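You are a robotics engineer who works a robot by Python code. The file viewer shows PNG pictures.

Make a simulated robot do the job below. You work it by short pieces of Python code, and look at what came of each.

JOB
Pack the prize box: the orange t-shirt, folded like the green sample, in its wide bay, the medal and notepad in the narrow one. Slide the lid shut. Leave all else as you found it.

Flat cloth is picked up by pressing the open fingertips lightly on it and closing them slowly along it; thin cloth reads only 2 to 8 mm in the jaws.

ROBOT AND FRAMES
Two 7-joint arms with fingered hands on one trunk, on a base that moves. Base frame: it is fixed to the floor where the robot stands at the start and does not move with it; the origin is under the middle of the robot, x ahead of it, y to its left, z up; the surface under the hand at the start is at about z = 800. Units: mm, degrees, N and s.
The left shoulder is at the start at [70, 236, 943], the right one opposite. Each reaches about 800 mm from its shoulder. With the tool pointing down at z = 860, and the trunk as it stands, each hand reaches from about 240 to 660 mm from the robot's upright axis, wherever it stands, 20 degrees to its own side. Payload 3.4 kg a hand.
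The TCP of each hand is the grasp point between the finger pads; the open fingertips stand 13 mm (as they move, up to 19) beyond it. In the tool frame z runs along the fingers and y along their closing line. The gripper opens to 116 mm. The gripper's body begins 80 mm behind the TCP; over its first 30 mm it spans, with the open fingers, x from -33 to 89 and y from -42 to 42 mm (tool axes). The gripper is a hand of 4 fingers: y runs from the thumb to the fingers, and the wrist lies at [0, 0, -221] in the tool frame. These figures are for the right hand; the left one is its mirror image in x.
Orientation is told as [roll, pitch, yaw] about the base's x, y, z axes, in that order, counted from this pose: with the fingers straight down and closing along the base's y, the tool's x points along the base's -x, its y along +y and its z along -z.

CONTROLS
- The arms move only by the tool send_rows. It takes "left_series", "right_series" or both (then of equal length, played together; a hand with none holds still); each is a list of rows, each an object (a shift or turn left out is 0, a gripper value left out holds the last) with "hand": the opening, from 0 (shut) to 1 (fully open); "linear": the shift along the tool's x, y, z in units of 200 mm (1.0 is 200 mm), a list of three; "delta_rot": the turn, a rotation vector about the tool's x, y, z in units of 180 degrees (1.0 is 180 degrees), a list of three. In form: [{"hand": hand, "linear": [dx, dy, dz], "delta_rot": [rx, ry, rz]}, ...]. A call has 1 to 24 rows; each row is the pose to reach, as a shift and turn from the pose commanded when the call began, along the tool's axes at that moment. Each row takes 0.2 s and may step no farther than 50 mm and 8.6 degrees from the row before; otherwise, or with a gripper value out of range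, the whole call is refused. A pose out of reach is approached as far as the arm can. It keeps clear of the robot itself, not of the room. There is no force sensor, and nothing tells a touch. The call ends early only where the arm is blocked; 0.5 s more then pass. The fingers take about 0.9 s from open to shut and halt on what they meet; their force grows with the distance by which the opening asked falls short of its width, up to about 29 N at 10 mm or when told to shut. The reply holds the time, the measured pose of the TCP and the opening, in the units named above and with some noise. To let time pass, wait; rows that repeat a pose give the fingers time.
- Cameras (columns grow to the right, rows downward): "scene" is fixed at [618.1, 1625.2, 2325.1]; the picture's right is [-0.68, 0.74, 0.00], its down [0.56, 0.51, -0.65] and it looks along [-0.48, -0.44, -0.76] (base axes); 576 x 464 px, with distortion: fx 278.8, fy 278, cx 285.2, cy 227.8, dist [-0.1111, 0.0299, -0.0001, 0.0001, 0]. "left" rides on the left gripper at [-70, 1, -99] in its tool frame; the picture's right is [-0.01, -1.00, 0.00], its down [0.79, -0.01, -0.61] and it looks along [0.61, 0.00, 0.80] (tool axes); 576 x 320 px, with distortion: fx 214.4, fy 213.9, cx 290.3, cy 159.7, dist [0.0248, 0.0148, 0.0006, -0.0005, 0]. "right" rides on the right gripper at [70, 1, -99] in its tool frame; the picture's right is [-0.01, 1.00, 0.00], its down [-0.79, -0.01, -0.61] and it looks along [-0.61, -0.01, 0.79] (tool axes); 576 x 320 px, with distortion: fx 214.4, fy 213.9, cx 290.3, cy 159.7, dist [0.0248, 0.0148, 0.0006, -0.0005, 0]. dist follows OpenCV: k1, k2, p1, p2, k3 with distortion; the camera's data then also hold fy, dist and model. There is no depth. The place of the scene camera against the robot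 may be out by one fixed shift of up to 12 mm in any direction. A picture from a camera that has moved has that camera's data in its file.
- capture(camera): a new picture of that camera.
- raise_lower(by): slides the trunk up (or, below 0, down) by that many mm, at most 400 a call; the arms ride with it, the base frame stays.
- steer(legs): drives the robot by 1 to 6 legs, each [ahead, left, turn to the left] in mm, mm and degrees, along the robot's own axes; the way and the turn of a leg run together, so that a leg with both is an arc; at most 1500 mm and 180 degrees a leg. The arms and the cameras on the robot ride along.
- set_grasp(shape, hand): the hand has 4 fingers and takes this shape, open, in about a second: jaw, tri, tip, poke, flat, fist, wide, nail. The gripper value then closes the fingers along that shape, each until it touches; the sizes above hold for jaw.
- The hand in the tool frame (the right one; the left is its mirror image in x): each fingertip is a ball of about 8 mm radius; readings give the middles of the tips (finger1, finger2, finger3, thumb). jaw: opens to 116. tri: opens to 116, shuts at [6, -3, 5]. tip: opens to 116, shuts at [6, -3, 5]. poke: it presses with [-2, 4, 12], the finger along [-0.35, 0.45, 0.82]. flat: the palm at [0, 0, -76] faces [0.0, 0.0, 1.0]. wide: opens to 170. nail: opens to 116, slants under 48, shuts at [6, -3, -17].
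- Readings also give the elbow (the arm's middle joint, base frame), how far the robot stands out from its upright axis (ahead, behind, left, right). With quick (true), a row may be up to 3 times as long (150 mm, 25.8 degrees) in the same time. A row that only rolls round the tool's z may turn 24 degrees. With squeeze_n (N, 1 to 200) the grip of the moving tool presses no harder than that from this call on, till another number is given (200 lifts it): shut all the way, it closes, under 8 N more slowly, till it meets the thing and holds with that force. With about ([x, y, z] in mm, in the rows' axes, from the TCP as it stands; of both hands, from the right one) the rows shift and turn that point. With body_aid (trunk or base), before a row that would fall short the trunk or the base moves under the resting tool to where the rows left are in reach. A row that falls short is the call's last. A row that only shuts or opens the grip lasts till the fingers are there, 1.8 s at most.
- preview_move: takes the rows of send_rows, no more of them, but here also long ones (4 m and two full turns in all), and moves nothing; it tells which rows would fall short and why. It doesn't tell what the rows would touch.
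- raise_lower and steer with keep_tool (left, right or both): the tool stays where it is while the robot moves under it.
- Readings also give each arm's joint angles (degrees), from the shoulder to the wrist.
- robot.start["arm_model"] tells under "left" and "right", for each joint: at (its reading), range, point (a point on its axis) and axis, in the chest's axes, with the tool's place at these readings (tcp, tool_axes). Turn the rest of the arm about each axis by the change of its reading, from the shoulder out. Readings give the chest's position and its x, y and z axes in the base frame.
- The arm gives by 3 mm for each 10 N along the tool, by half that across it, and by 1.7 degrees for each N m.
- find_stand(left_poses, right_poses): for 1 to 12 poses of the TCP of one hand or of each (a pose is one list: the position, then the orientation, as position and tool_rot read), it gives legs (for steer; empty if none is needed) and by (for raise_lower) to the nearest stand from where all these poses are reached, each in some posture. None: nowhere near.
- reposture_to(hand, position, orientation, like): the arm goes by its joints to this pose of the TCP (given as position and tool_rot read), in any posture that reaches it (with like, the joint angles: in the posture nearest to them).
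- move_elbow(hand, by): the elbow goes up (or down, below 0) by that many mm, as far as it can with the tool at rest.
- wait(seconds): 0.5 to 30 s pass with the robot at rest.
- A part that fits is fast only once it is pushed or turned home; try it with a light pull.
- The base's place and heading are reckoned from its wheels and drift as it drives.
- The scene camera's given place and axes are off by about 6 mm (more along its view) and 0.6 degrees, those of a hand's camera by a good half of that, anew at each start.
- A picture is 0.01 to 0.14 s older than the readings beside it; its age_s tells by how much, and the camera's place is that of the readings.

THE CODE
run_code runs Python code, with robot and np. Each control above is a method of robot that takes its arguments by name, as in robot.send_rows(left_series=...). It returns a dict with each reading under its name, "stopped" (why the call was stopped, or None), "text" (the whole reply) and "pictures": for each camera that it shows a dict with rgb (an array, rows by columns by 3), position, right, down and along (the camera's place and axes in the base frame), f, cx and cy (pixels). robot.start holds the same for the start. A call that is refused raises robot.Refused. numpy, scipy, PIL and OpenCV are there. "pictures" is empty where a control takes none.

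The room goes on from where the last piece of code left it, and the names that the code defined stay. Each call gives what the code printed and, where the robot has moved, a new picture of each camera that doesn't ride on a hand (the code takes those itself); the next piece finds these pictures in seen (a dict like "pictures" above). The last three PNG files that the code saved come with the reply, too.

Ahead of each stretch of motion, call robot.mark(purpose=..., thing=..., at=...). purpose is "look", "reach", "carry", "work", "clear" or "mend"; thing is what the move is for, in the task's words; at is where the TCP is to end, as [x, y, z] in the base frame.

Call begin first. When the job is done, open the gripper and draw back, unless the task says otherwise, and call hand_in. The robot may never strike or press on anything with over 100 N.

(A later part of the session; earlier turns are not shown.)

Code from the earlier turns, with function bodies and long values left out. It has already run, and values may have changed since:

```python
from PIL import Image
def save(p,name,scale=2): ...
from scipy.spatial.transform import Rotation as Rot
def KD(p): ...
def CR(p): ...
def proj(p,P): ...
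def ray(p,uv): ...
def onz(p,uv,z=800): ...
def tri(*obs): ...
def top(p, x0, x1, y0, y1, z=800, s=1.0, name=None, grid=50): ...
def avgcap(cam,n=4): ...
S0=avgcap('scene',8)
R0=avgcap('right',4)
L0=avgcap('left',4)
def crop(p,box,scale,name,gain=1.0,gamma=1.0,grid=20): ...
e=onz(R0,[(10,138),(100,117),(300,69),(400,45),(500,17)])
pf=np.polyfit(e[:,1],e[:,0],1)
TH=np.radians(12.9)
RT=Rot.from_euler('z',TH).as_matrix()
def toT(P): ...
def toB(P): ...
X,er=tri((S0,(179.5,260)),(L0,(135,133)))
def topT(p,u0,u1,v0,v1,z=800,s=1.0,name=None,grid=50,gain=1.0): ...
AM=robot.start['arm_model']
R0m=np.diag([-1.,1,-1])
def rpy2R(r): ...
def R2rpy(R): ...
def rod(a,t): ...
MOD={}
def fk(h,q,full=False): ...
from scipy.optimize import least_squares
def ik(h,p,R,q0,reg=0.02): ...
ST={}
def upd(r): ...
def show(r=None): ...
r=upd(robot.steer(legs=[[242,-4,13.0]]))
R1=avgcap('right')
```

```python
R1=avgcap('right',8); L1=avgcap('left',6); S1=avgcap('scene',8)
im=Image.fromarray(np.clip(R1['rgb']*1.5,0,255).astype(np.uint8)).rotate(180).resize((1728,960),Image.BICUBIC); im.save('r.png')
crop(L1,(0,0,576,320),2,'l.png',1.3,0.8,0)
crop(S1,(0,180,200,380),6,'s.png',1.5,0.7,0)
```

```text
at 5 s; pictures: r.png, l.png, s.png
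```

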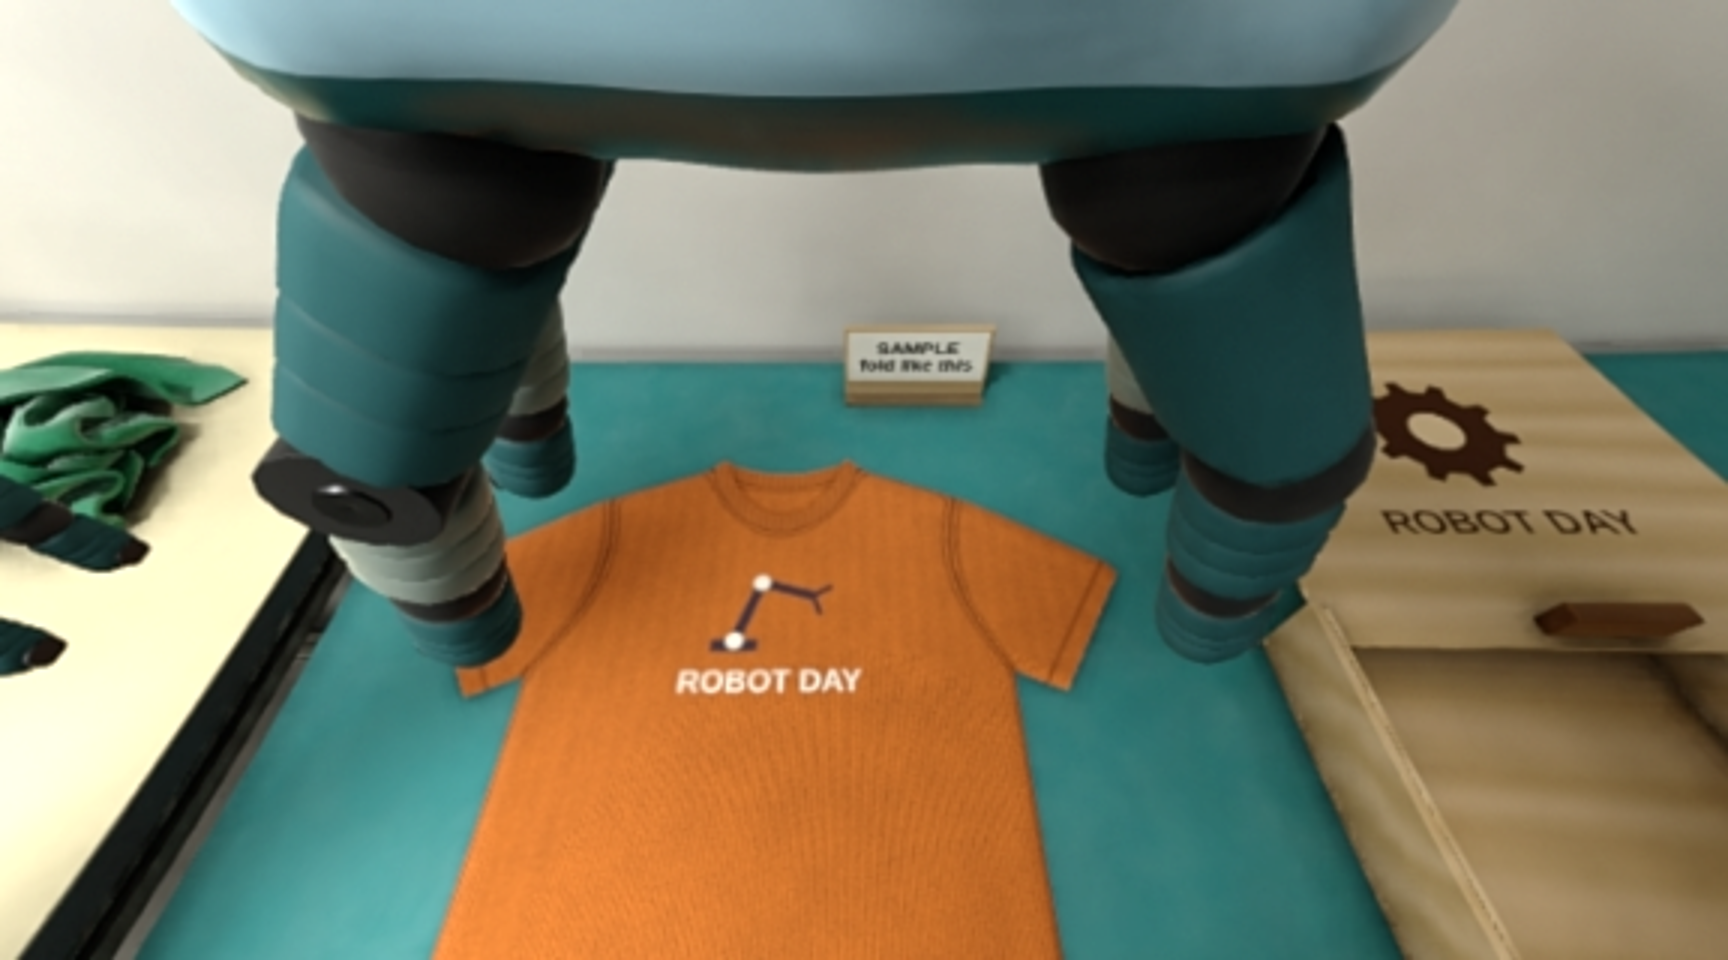

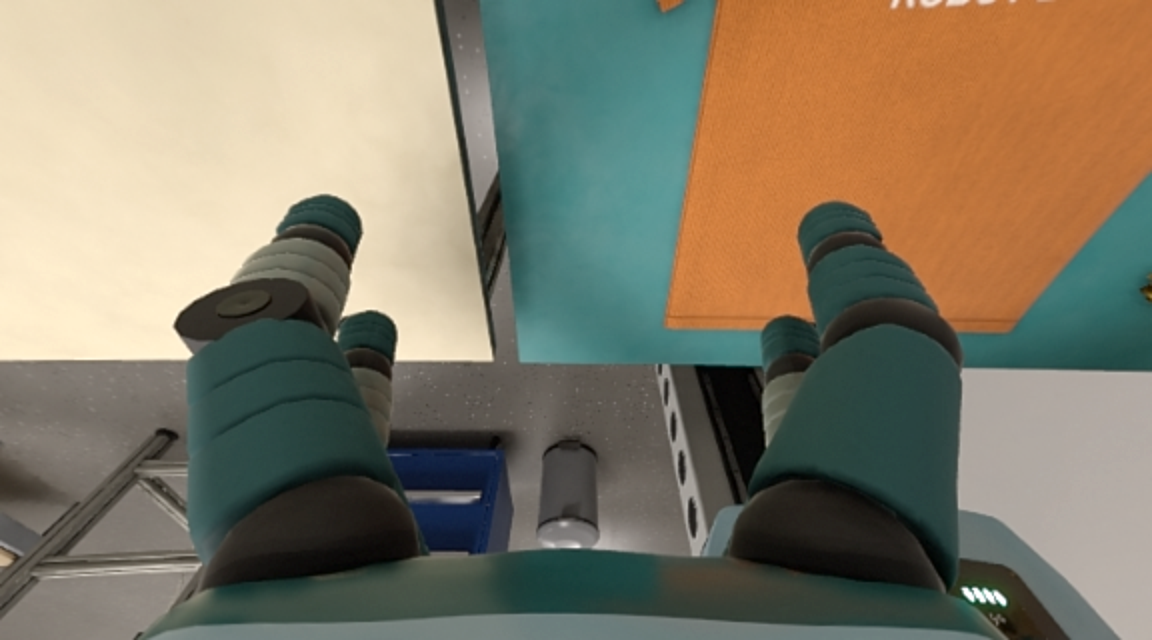

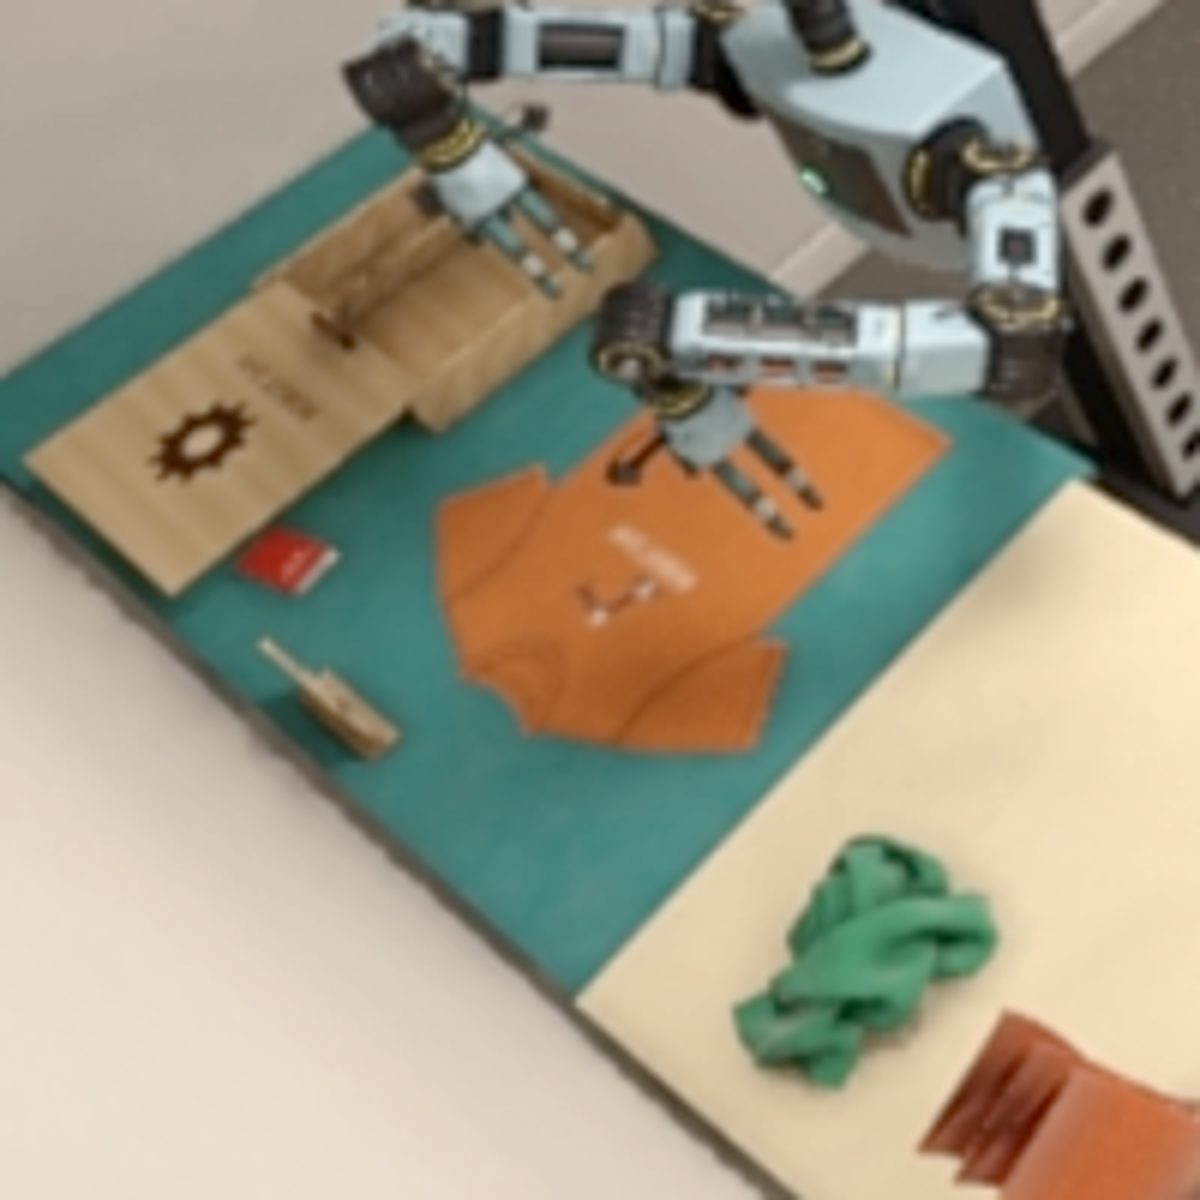

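```python
def enh(p,box,scale,gain=2,gamma=0.8,rot=0):
    a=np.clip(p['rgb'].astype(float)/255*gain,0,1)**gamma
    im=Image.fromarray((a*255).astype(np.uint8)).crop(box); im=im.resize((im.width*scale,im.height*scale),Image.LANCZOS)
    return im.rotate(rot) if rot else im
Ss=avgcap('scene',16)
enh(Ss,(0,185,120,315),9,2.2).save('s.png')
enh(Ss,(240,55,400,185),8,1.6).save('s2.png')
enh(R0,(100,60,260,130),8,1.6,rot=180).save('r.png')
```

```text
at 5 s; pictures: s.png, s2.png, r.png
```

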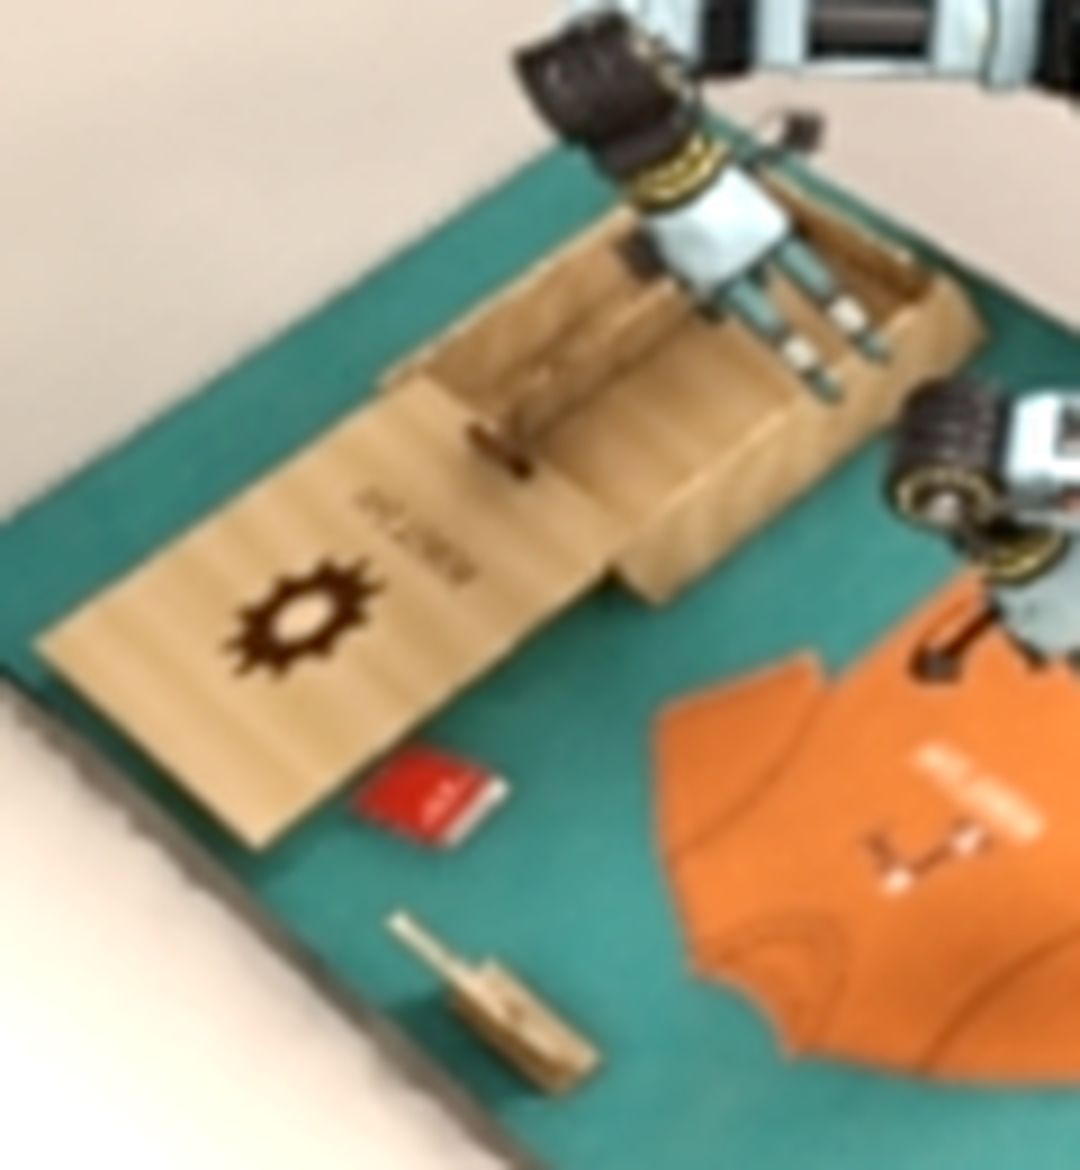

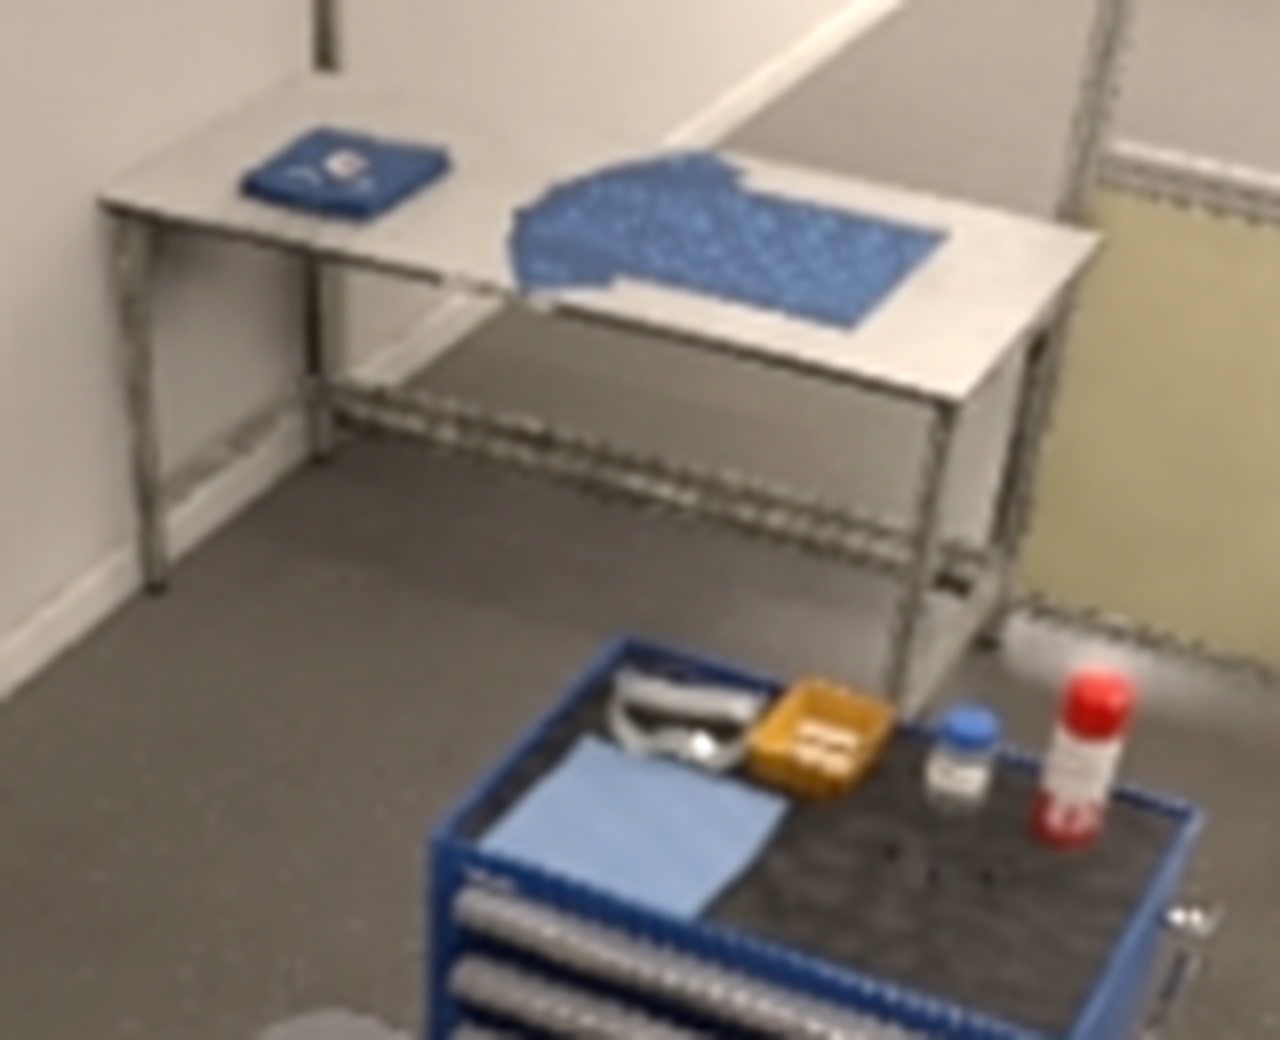

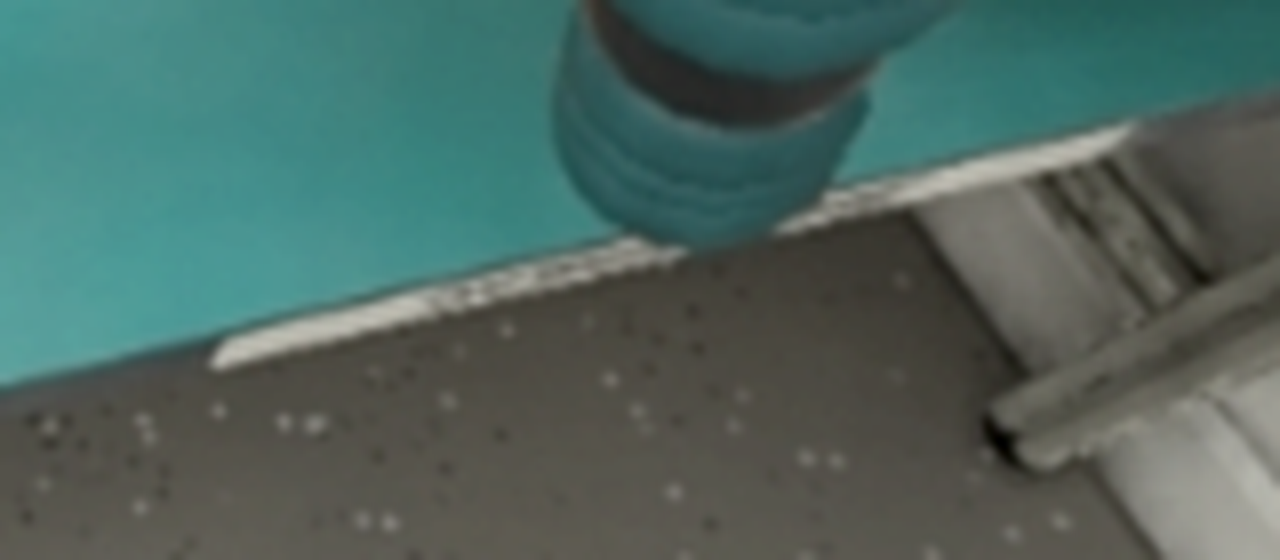

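```python
from scipy.spatial.transform import Slerp
CMD={}
def sync(hs=('left','right')):
    for h in hs: CMD[h]=(toT(ST[h+'_position']),RT.T@rpy2R(ST[h+'_tool_rot']))
sync()
GR={'left':1.0,'right':1.0}
def P(u,v,z,roll=0,pitch=0,yaw=0,g=None): return (np.array([u,v,z],float),rpy2R([roll,pitch,yaw]),g)
def ang(A,B): return np.degrees(np.linalg.norm(Rot.from_matrix(A.T@B).as_rotvec()))
def seg(a,b,n,g0=None):
    out=[]; rv=Rot.from_matrix(a[1].T@b[1]).as_rotvec()
    for i in range(1,n+1):
        s=i/n; g=b[2] if (g0 is None or b[2] is None) else g0+(b[2]-g0)*s
        out.append((a[0]+(b[0]-a[0])*s,a[1]@Rot.from_rotvec(rv*s).as_matrix(),g))
    return out
def nsteps(a,b,mm=45,deg=8): return max(1,int(np.ceil(max(np.linalg.norm(a[0]-b[0])/mm,ang(a[1],b[1])/deg))))
def path(h,wps,mm=45,deg=8,smooth=0,start=None):
    a=start or CMD[h]; a0=a; out=[]; g=GR[h]
    for w in wps:
        n=w[3] if len(w)>3 else nsteps(a,w,mm,deg)
        out+=seg(a,w,n,g); a=w
        if w[2] is not None: g=w[2]
    for _ in range(smooth):
        ps=[a0[0]]+[o[0] for o in out]
        out=[((ps[i]+2*ps[i+1]+ps[i+2])/4,o[1],o[2]) if i<len(out)-1 else o for i,o in enumerate(out)]
    return out
def torows(h,poses,base=None):
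    p0,Rr=(base or CMD[h])[:2]; rows=[]
    for p,R,g in [x[:3] for x in poses]:
        d={'linear':(Rr.T@(p-p0)/200).tolist(),'delta_rot':(Rot.from_matrix(Rr.T@R).as_rotvec()/np.pi).tolist()}
        if g is not None: d['hand']=float(np.clip(g,0,1))
        rows.append(d)
    return rows
def play(left=None,right=None,verbose=True,**kw):
    S={h:list(x) for h,x in(('left',left),('right',right)) if x}
    n=max(len(x) for x in S.values())
    for h in S: S[h]+=[S[h][-1]]*(n-len(S[h]))
    k=int(np.ceil(n/24)); size=int(np.ceil(n/k))
    for i in range(0,n,size):
        args={h+'_series':torows(h,S[h][i:i+size]) for h in S}
        r=upd(robot.send_rows(**args,**kw))
        for h in S:
            ch=S[h][i:i+size]; CMD[h]=ch[-1][:2]
            gs=[c[2] for c in ch if c[2] is not None]
            if gs: GR[h]=gs[-1]
        if r['stopped']:
            print('STOPPED',r['text']); sync(S.keys()); break
    if verbose: show()
    return r
def chestT():
    return toT(ST['chest position']), RT.T@np.array(ST['chest axes']).T
def sim(h,poses,q=None,chest=None,every=1,verbose=True):
    c,A=chest or chestT(); q=np.array(ST[h+'_joint angles']) if q is None else q; worst=0
    for i,x in enumerate(poses):
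        q,e,ea=ik(h,A.T@(x[0]-c),A.T@x[1],q); worst=max(worst,e+4*ea)
        if verbose and (i%every==0 or i==len(poses)-1 or e>1):
            Pj=fk(h,q,True)[2]; print(h,i,x[0].round(),q.round(),round(e,1),round(ea,1),'elb',(A@Pj[3]+c).round())
    return q,worst
def prev(left=None,right=None):
    args={h+'_series':torows(h,x) for h,x in(('left',left),('right',right)) if x}
    print(robot.preview_move(**args)['text'])
def mark(purpose,thing,at): robot.mark(purpose=purpose,thing=thing,at=[float(x) for x in toB(at)])
for yaw in(-30,-45,-55):
    pp=path('right',[P(820,-230,865,0,-30,yaw)])
    sim('right',pp,every=20); prev(right=pp)
# box geometry from two right-camera views
crop(R1,(0,0,200,230),5,'r.png',1.6,0.8,20)
crop(R0,(0,120,260,320),5,'r0.png',1.8,0.8,20)
```

```text
right 0 [ 665.  -99. 1137.] [123.  23. -84.  84. -64. 111. 160.] 0.0 0.0 elb [ 526. -344. 1238.]
right 8 [ 820. -230.  865.] [  68.   36.  -69.   96. -137.   96.  171.] 0.0 0.0 elb [ 530. -406. 1014.]
every row is in reach
right fingertips at the last pose, as now bent (base frame): [[855.0, 25.0, 852.0], [886.0, 15.0, 871.0], [848.0, -111.0, 871.0], [816.0, -101.0, 852.0]]
right 0 [ 665.  -99. 1137.] [123.  22. -84.  83. -64. 111. 162.] 0.0 0.0 elb [ 526. -343. 1239.]
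right 5 [ 762. -181.  967.] [ 145.   11. -146.   97.  -54.   59.  171.] 1.2 0.6 elb [ 482. -303. 1301.]
right 6 [ 781. -197.  933.] [ 137.   12. -146.   90.  -58.   60.  171.] 10.6 5.5 elb [ 509. -308. 1274.]
right 7 [ 801. -214.  899.] [ 129.   13. -146.   82.  -61.   61.  171.] 19.2 9.6 elb [ 533. -310. 1243.]
right 8 [ 820. -230.  865.] [ 120.   11. -146.   72.  -63.   61.  171.] 27.3 12.7 elb [ 553. -304. 1208.]
right hand would fall short: row 7, 8, 9 (row 7: joint 3, 7 at its end (1 is at the shoulder); short by 36.0 mm and 5.0 degrees; another posture of the arm reaches the last pose; with body_aid the robot looks for a place from which the rows are in reach)
right fingertips at the last pose, as now bent (base frame): [[872.0, 21.0, 852.0], [900.0, 3.0, 871.0], [830.0, -108.0, 871.0], [802.0, -91.0, 852.0]]
right 0 [ 665.  -99. 1137.] [123.  22. -84.  83. -63. 111. 163.] 0.0 0.0 elb [ 526. -341. 1240.]
right 5 [ 762. -181.  967.] [ 143.    9. -146.   91.  -50.   64.  171.] 6.7 3.6 elb [ 491. -294. 1295.]
right 6 [ 781. -197.  933.] [ 134.   10. -146.   83.  -53.   66.  171.] 17.2 8.8 elb [ 519. -297. 1265.]
right 7 [ 801. -214.  899.] [ 125.    9. -146.   73.  -56.   67.  171.] 27.3 12.8 elb [ 544. -293. 1229.]
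right 8 [ 820. -230.  865.] [ 114.    6. -146.   57.  -58.   71.  171.] 38.2 15.4 elb [ 567. -276. 1180.]
right hand would fall short: row 6, 7, 8, 9 (row 6: joint 3, 7 at its end (1 is at the shoulder); short by 15.0 mm and 3.0 degrees; another posture of the arm reaches the last pose; with body_aid the robot looks for a place from which the rows are in reach)
right fingertips at the last pose, as now bent (base frame): [[883.0, 16.0, 852.0], [907.0, -6.0, 871.0], [819.0, -104.0, 871.0], [794.0, -82.0, 852.0]]
at 5 s; pictures: scene, r.png, r0.png
```

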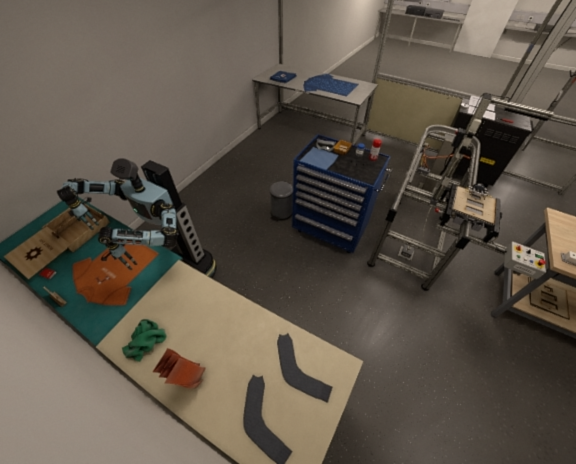

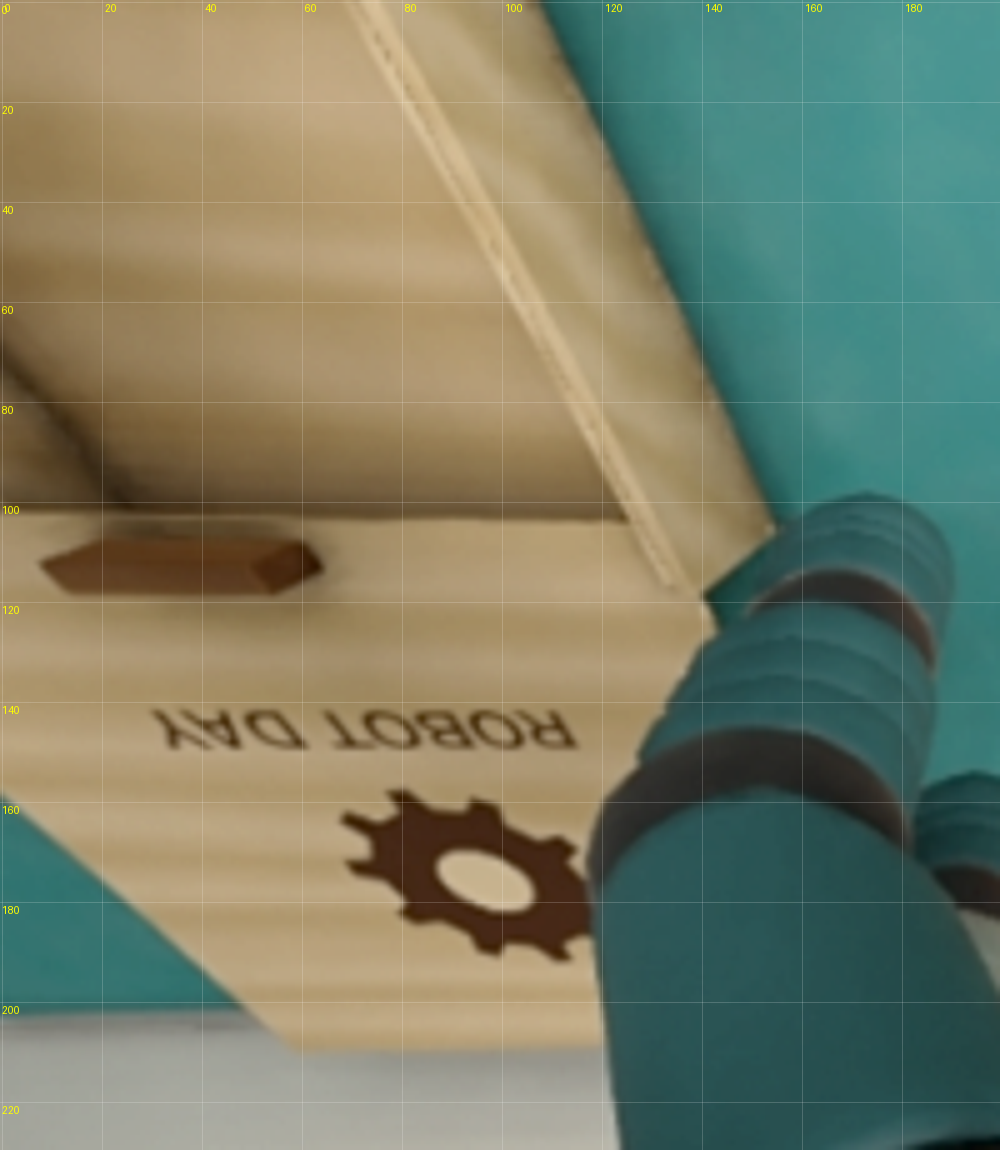

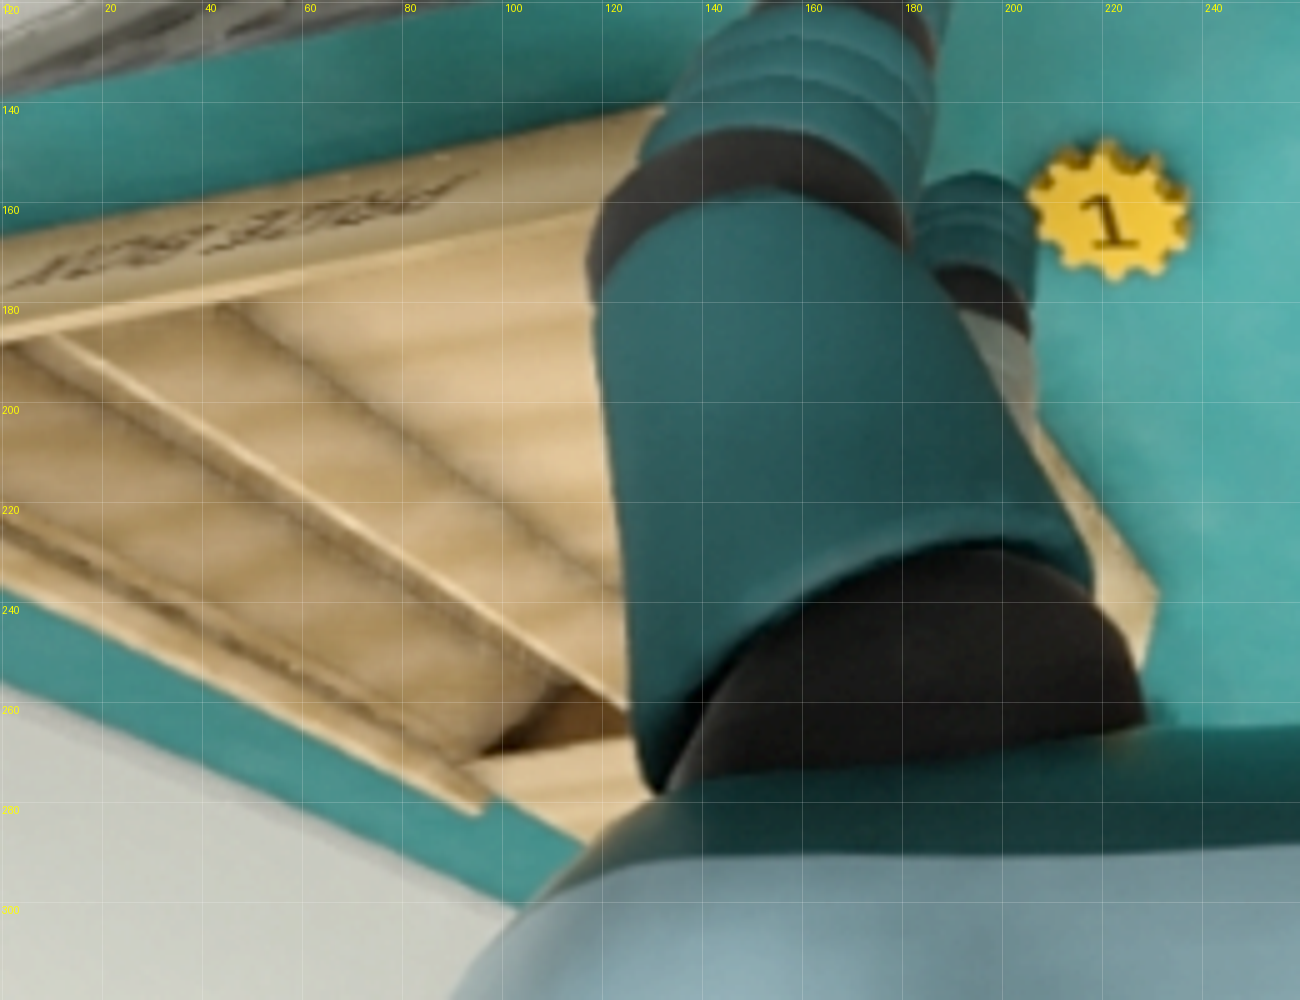

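```python
mark('look','green sample',(810,-200,865))
pp=path('right',[P(810,-200,865,0,-30,-22,0.4)],mm=40)
play(right=pp)
R2=avgcap('right',6)
enh(R2,(0,0,576,320),3,1.6,0.8,180).save('r.png')
```

```text
left T [ 686.5  248.8 1070.8] [-0.1  0.2 -0.1] w 115.9 q [ 110.   56.  -79.   96.  105. -115.  134.] elb [ 470.  418. 1157.]
right T [ 782.2 -181.1  918.3] [ -1.1 -24.5 -17.7] w 53.2 q [ 140.   15. -147.  103.  -71.   48.  173.] elb [ 497. -320. 1282.]
base [235.9 -31.2   0. ] -0.3 chest [ 238.8  -28.1 1092.6] stopped None t 7.9
at 8 s; pictures: scene, r.png
```

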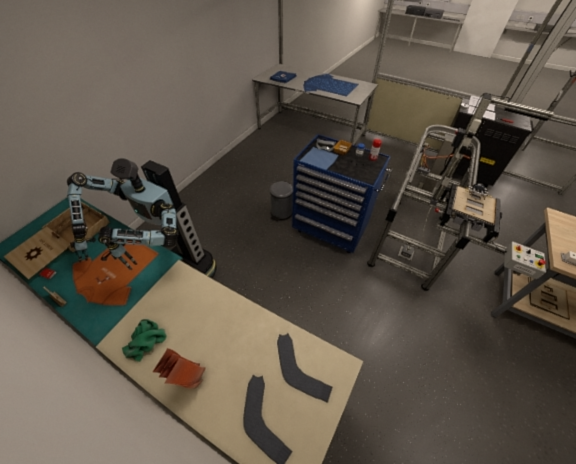

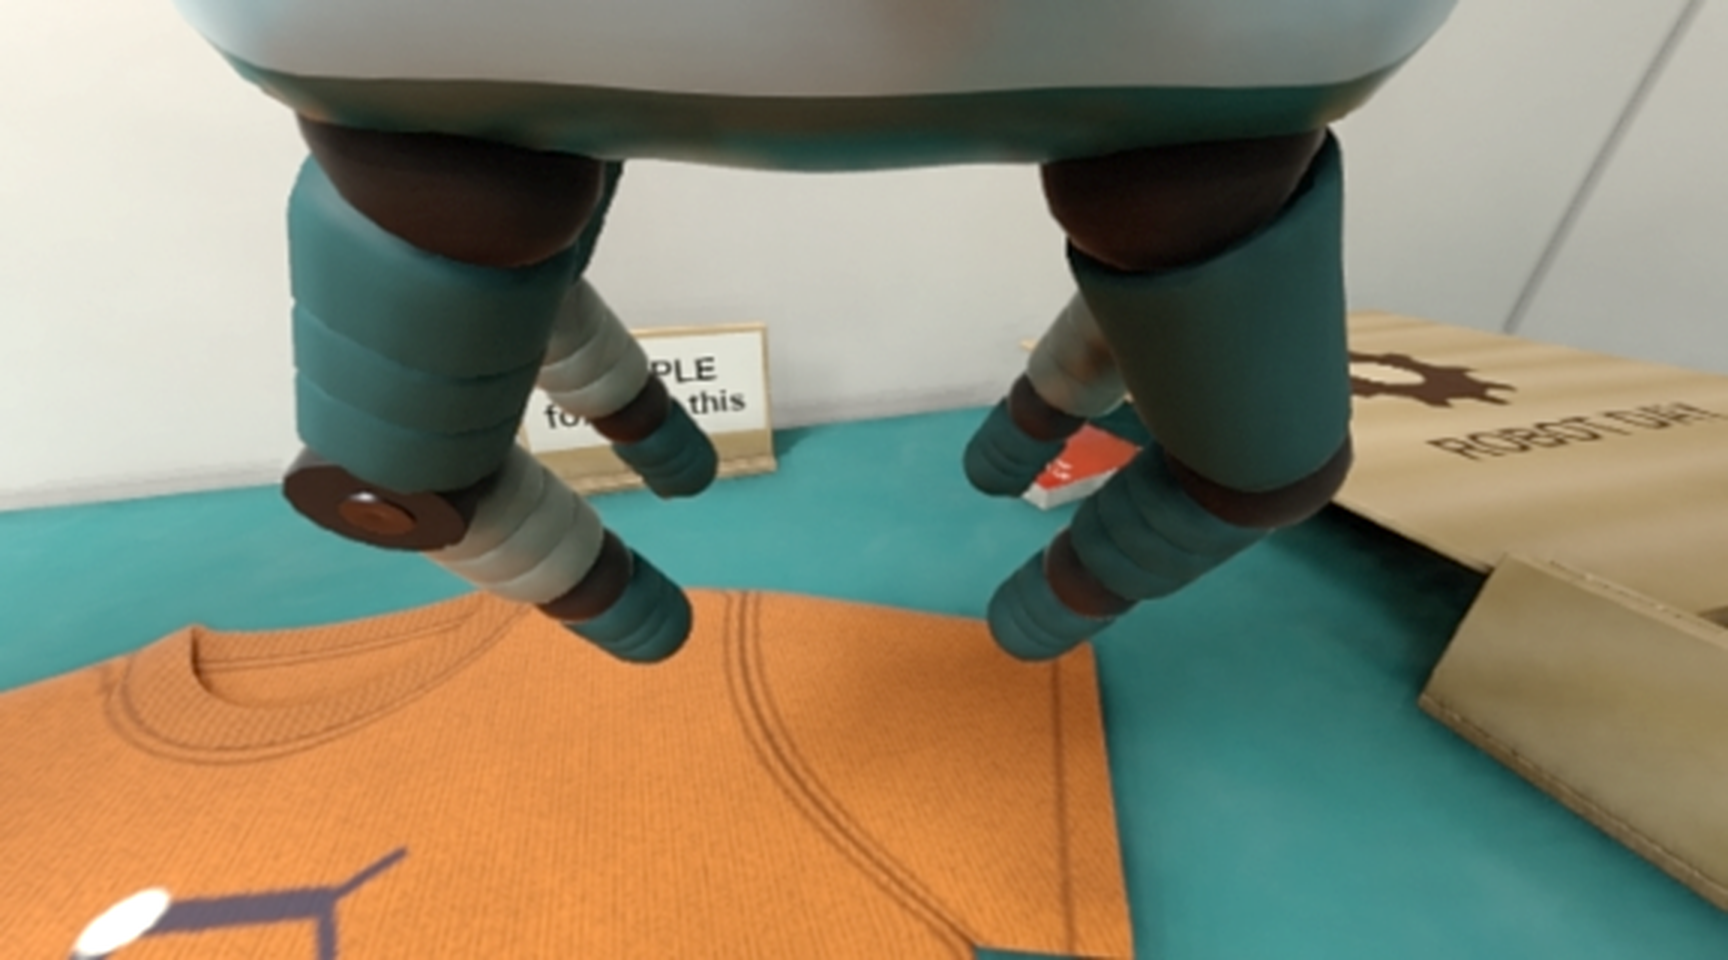

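```python
sync()
enh(R2,(40,100,200,220),8,4,0.6,180).save('r.png')
print(toT(R2['position']))
print('box corner',toT(onz(R2,(576-1420/3-.5,320-703/3-.5))), toT(onz(R1,(154.5,104.5))), toT(onz(R0,(231,238))))
X,er=tri((R2,(576-1505/3-.5,320-553/3-.5)),(R1,(134,117))); print('top corner',toT(X),er)
X,er=tri((R2,(576-1380/3-.5,320-372/3-.5)),(R1,(96.5,175.5))); print('gear',toT(X),er)
X,er=tri((R2,(576-1022/3-.5,320-343/3-.5)),(S1,(29,278.8))); print('lid far left',toT(X),er)
for tgt in [P(830,-190,850,0,-40,-10),P(850,-190,850,0,-40,-15),P(850,-190,850,0,-40,-5),P(860,-200,850,0,-35,-15)]:
    prev(right=path('right',[tgt]))
```

```text
[ 683.75723026 -147.36828039  979.        ]
box corner [[ 780.69892215 -394.44947268  800.        ]] [[ 771.59492988 -394.56800117  800.        ]] [[ 769.49844679 -391.40618899  800.        ]]
top corner [ 781.69728045 -409.04758483  856.35527231] [array([-7.4, -4.1]), array([1.5, 2.7])]
gear [ 942.75342577 -575.15065158  851.60805347] [array([-2.1, -0.7]), array([1.1, 1. ])]
lid far left [1069.35482111 -402.6592798   851.05629023] [array([-0.,  0.]), array([0., 0.])]
right hand would fall short: row 1, 2, 3 (row 1: joint 3, 7 at its end (1 is at the shoulder); short by 25.0 mm and 5.0 degrees; another posture of the arm reaches the last pose; with body_aid the robot looks for a place from which the rows are in reach)
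right fingertips at the last pose, as now bent (base frame): [[838.0, 34.0, 834.0], [867.0, 36.0, 858.0], [871.0, -34.0, 858.0], [842.0, -36.0, 834.0]]
right hand would fall short: row 1, 2, 3 (row 1: joint 3, 7 at its end (1 is at the shoulder); short by 28.0 mm and 5.0 degrees; another posture of the arm reaches the last pose; with body_aid the robot looks for a place from which the rows are in reach)
right fingertips at the last pose, as now bent (base frame): [[861.0, 40.0, 834.0], [890.0, 39.0, 858.0], [887.0, -31.0, 858.0], [858.0, -30.0, 834.0]]
right hand would fall short: row 1, 2, 3 (row 1: joint 3, 7 at its end (1 is at the shoulder); short by 21.0 mm and 5.0 degrees; another posture of the arm reaches the last pose; with body_aid the robot looks for a place from which the rows are in reach)
right fingertips at the last pose, as now bent (base frame): [[855.0, 37.0, 834.0], [884.0, 41.0, 858.0], [893.0, -28.0, 858.0], [864.0, -32.0, 834.0]]
right hand would fall short: row 1, 2, 3 (row 1: joint 3, 7 at its end (1 is at the shoulder); short by 23.0 mm and 3.0 degrees; another posture of the arm reaches the last pose; with body_aid the robot looks for a place from which the rows are in reach)
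right fingertips at the last pose, as now bent (base frame): [[871.0, 32.0, 835.0], [902.0, 31.0, 857.0], [900.0, -39.0, 857.0], [869.0, -38.0, 835.0]]
at 8 s; pictures: scene, r.png
```

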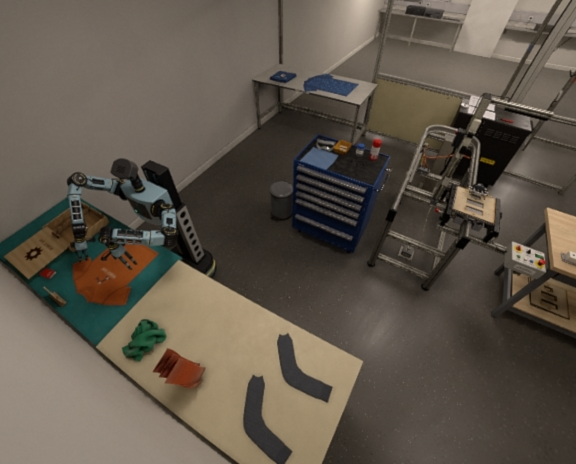

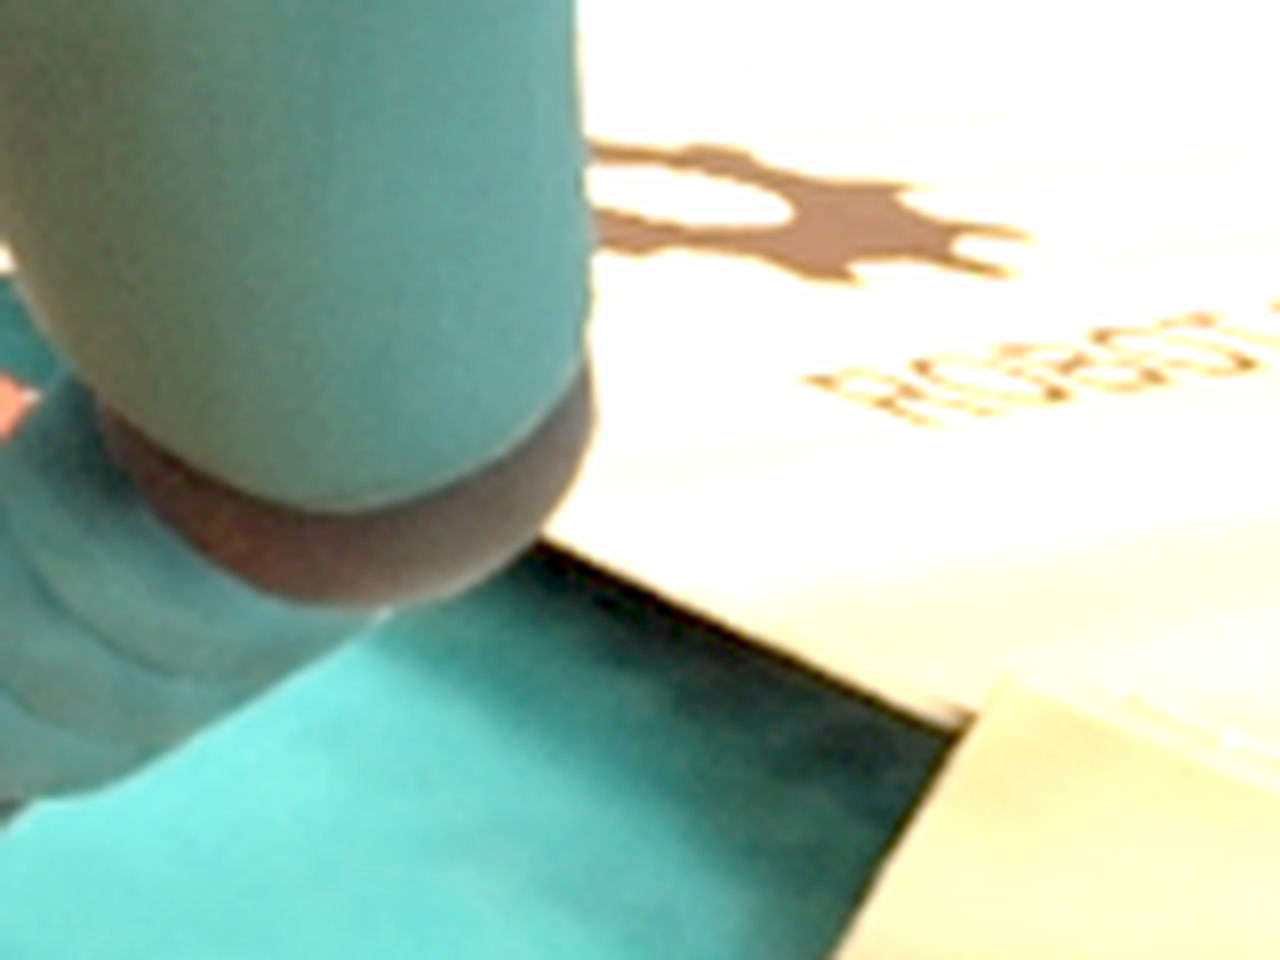

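```python
def postures(h,pose,chest=None,n=40,seed=0):
    c,A=chest or chestT(); m=MOD[h]; rs=np.random.RandomState(seed); out=[]
    for i in range(n):
        q0=rs.uniform(m['rng'][:,0],m['rng'][:,1]); q,e,ea=ik(h,A.T@(pose[0]-c),A.T@pose[1],q0,0.002)
        if e<1 and ea<.5:
            out.append(np.r_[q,A@fk(h,q,True)[2][3]+c,np.min(np.minimum(q-m['rng'][:,0],m['rng'][:,1]-q))])
    out=np.array(sorted(out,key=lambda x:x[9])); return out
np.set_printoptions(suppress=True,linewidth=160)
print(postures('right',P(800,-200,845,0,-45,-10)).round())
print(postures('right',CMD['right']).round())
```

```text
[[  14.   -3.  -15.  114.  163.   87.  110.  400. -244.  835.    1.]
 [  14.   -3.  -15.  114.  163.   87.  110.  400. -244.  835.    1.]
 [  13.   -8.  -12.  114.  -20.  -85.  -75.  394. -219.  836.   15.]
 [  12.  -14.   -9.  114.  156.   83.  101.  388. -194.  840.    8.]
 [  11.  -21.   -6.  114.  -28.  -80.  -85.  383. -166.  848.    2.]
 [  20.   13.  -25.  114.   -6.  -90.  -55.  423. -314.  849.   25.]
 [  11.  -22.   -5.  114.  151.   80.   94.  382. -160.  850.    1.]
 [  11.  -22.   -5.  114.  151.   80.   94.  382. -160.  850.    1.]
 [  11.  -22.   -5.  114.  -29.  -80.  -86.  382. -160.  850.    1.]
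 [  24.   19.  -30.  114.   -1.  -90.  -48.  434. -342.  862.   25.]
 [  29.   26.  -37.  114.    5.  -90.  -40.  447. -371.  882.   25.]
 [  37.   34.  -47.  114.   12.  -88.  -31.  464. -401.  914.   27.]
 [  44.   39.  -55.  114. -163.   87.  156.  476. -418.  940.    1.]
 [  46.   40.  -57.  114.   18.  -86.  -23.  478. -421.  946.   29.]
 [  49.   41.  -61.  114.   20.  -85.  -20.  483. -426.  957.   30.]
 [  52.   42.  -64.  114. -159.   85.  162.  486. -430.  967.    5.]
 [  66.   45.  -80.  114.   28.  -81.   -9.  501. -441. 1011.   30.]
 [  67.   46.  -81.  114. -152.   80.  171.  502. -441. 1013.    1.]
 [  71.   46.  -86.  114.   30.  -79.   -6.  506. -442. 1027.   30.]
 [  91.   44. -108.  114.   37.  -72.    5.  521. -437. 1089.   30.]
 [  98.   42. -116.  114. -141.   69. -171.  525. -430. 1111.    1.]
 [  98.   42. -116.  114. -141.   69. -171.  525. -430. 1111.    1.]
 [ 117.   31. -138.  114. -135.   57. -157.  533. -389. 1184.    9.]]
[[  58.   25.  -46.  102.   37. -114.  -26.  534. -362.  974.    1.]
 [  61.   27.  -50.  102. -139.  112.  156.  536. -371.  985.    3.]
 [  63.   29.  -53.  102. -136.  110.  158.  537. -377.  995.    5.]
 [  66.   30.  -56.  102.   47. -108.  -20.  538. -383. 1005.    7.]
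 [  71.   33.  -63.  102.   52. -105.  -17.  540. -393. 1026.   10.]
 [  81.   36.  -75.  102.   61.  -98.  -12.  541. -405. 1065.   17.]
 [  84.   37.  -78.  102.   62.  -96.  -11.  541. -407. 1074.   19.]
 [  87.   37.  -82.  102.   65.  -94.  -10.  540. -409. 1085.   21.]
 [  90.   38.  -85.  102. -113.   92.  171.  540. -410. 1095.    1.]
 [ 102.   37.  -99.  102.   74.  -84.   -6.  537. -408. 1136.   31.]
 [ 114.   34. -113.  102.   82.  -75.   -4.  531. -398. 1178.   34.]
 [ -65.  146.   65.  102.   83.  -74.   -4.  529. -397. 1184.    1.]
 [ -65.  146.   65.  102.   83.  -74.   -4.  529. -397. 1184.    1.]
 [ -65.  146.   65.  102.   83.  -74.   -4.  529. -397. 1184.    1.]
 [ -65.  146.   65.  102.   83.  -74.   -4.  529. -397. 1184.    1.]
 [ 128.   27. -131.  102.   94.  -62.   -4.  518. -369. 1233.   16.]]
at 8 s; pictures: none, as the robot has not moved
```

```python
c,A=chestT()
tg=P(800,-200,895,0,-42,-12)
q1,e,ea=ik('right',A.T@(tg[0]-c),A.T@tg[1],np.array([90,44,-105,114,37,-72,5.]))
print(q1.round(),e,ea)
q0=np.array(ST['right_joint angles'])
for s in np.linspace(0,1,11):
    p,R,Pj,_=fk('right',q0+(q1-q0)*s,True); print(round(s,1),(A@p+c).round(),(A@R[:,2]).round(2),(A@Pj[3]+c).round())
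```

```text
[  95.   45. -102.  114.   47.  -77.   -1.] 0.0012147548690052115 0.0005655324567362268
0.0 [ 780. -182.  920.] [ 0.39 -0.14 -0.91] [ 498. -320. 1282.]
0.1 [756. -99. 900.] [ 0.31  0.2  -0.93] [ 509. -332. 1265.]
0.2 [741. -27. 912.] [ 0.27  0.5  -0.83] [ 519. -344. 1248.]
0.3 [743.  22. 944.] [ 0.3   0.71 -0.64] [ 526. -356. 1230.]
0.4 [762.  44. 981.] [ 0.41  0.8  -0.44] [ 531. -369. 1211.]
0.5 [ 792.   38. 1009.] [ 0.56  0.77 -0.29] [ 534. -381. 1193.]
0.6 [ 824.    7. 1019.] [ 0.73  0.65 -0.23] [ 536. -392. 1174.]
0.7 [ 849.  -40. 1008.] [ 0.85  0.46 -0.26] [ 534. -404. 1156.]
0.8 [855. -96. 977.] [ 0.89  0.24 -0.39] [ 531. -416. 1138.]
0.9 [ 839. -151.  936.] [ 0.82  0.03 -0.57] [ 526. -427. 1122.]
1.0 [ 800. -200.  895.] [ 0.65 -0.14 -0.74] [ 519. -438. 1106.]
at 8 s; pictures: none, as the robot has not moved
```

```python
def repost(h,pose,like):
    r=upd(robot.reposture_to(hand=h,position=toB(pose[0]).tolist(),orientation=R2rpy(RT@pose[1]).tolist(),like=[float(x) for x in like]))
    print(r['text'].split('\n')[0]); sync([h]); return r
def play(left=None,right=None,verbose=True,check=True,**kw):
    S={h:list(x) for h,x in(('left',left),('right',right)) if x}
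    n=max(len(x) for x in S.values())
    for h in S: S[h]+=[S[h][-1]]*(n-len(S[h]))
    k=int(np.ceil(n/24)); size=int(np.ceil(n/k))
    for i in range(0,n,size):
        args={h+'_series':torows(h,S[h][i:i+size]) for h in S}
        if check:
            t=robot.preview_move(**args)['text']
            if not t.startswith('every row is in reach'):
                print('NOT SENT (from row',i,'):',t); raise RuntimeError('preview')
        r=upd(robot.send_rows(**args,**kw))
        first=r['text'].split('\n')[0]
        if not first.startswith('clock'): print('REPLY:',first)
        for h in S:
            ch=S[h][i:i+size]; CMD[h]=ch[-1][:2]
            gs=[c[2] for c in ch if c[2] is not None]
            if gs: GR[h]=gs[-1]
        bad=[h for h in S if np.linalg.norm(toT(ST[h+'_position'])-CMD[h][0])>15]
        if r['stopped'] or bad:
            print('STOPPED',bad,r['text']); sync(S.keys()); show(); raise RuntimeError('stopped')
    if verbose: show()
    return r
mark('look','green sample',(800,-200,848))
repost('right',tg,q1); show()
play(right=path('right',[P(800,-200,848,0,-45,-14)],mm=30))
R3=avgcap('right',8)
enh(R3,(0,0,576,320),3,2.0,0.7,180).save('r.png')
```

```text
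clock: 11.0
left T [ 686.9  248.4 1070.3] [-0.1  0.2 -0.2] w 115.9 q [ 110.   56.  -80.   96.  105. -115.  134.] elb [ 470.  419. 1159.]
right T [ 799.9 -200.2  895. ] [ -0.  -41.9 -12. ] w 53.8 q [ 92.  45. -98. 114.  46. -79.  -2.] elb [ 517. -440. 1098.]
base [235.9 -31.2   0. ] -0.3 chest [ 238.8  -28.5 1095.1] stopped None t 11.0
left T [ 686.8  248.4 1070.4] [-0.1  0.2 -0.2] w 115.9 q [ 110.   56.  -80.   96.  105. -115.  134.] elb [ 470.  419. 1159.]
right T [ 800.  -199.9  848.2] [  0.1 -44.9 -14.2] w 53.8 q [  86.   43. -102.  113.   35.  -78.    5.] elb [ 523. -433. 1074.]
base [235.9 -31.2   0. ] -0.3 chest [ 238.9  -28.5 1095.1] stopped None t 12.0
at 12 s; pictures: scene, r.png
```

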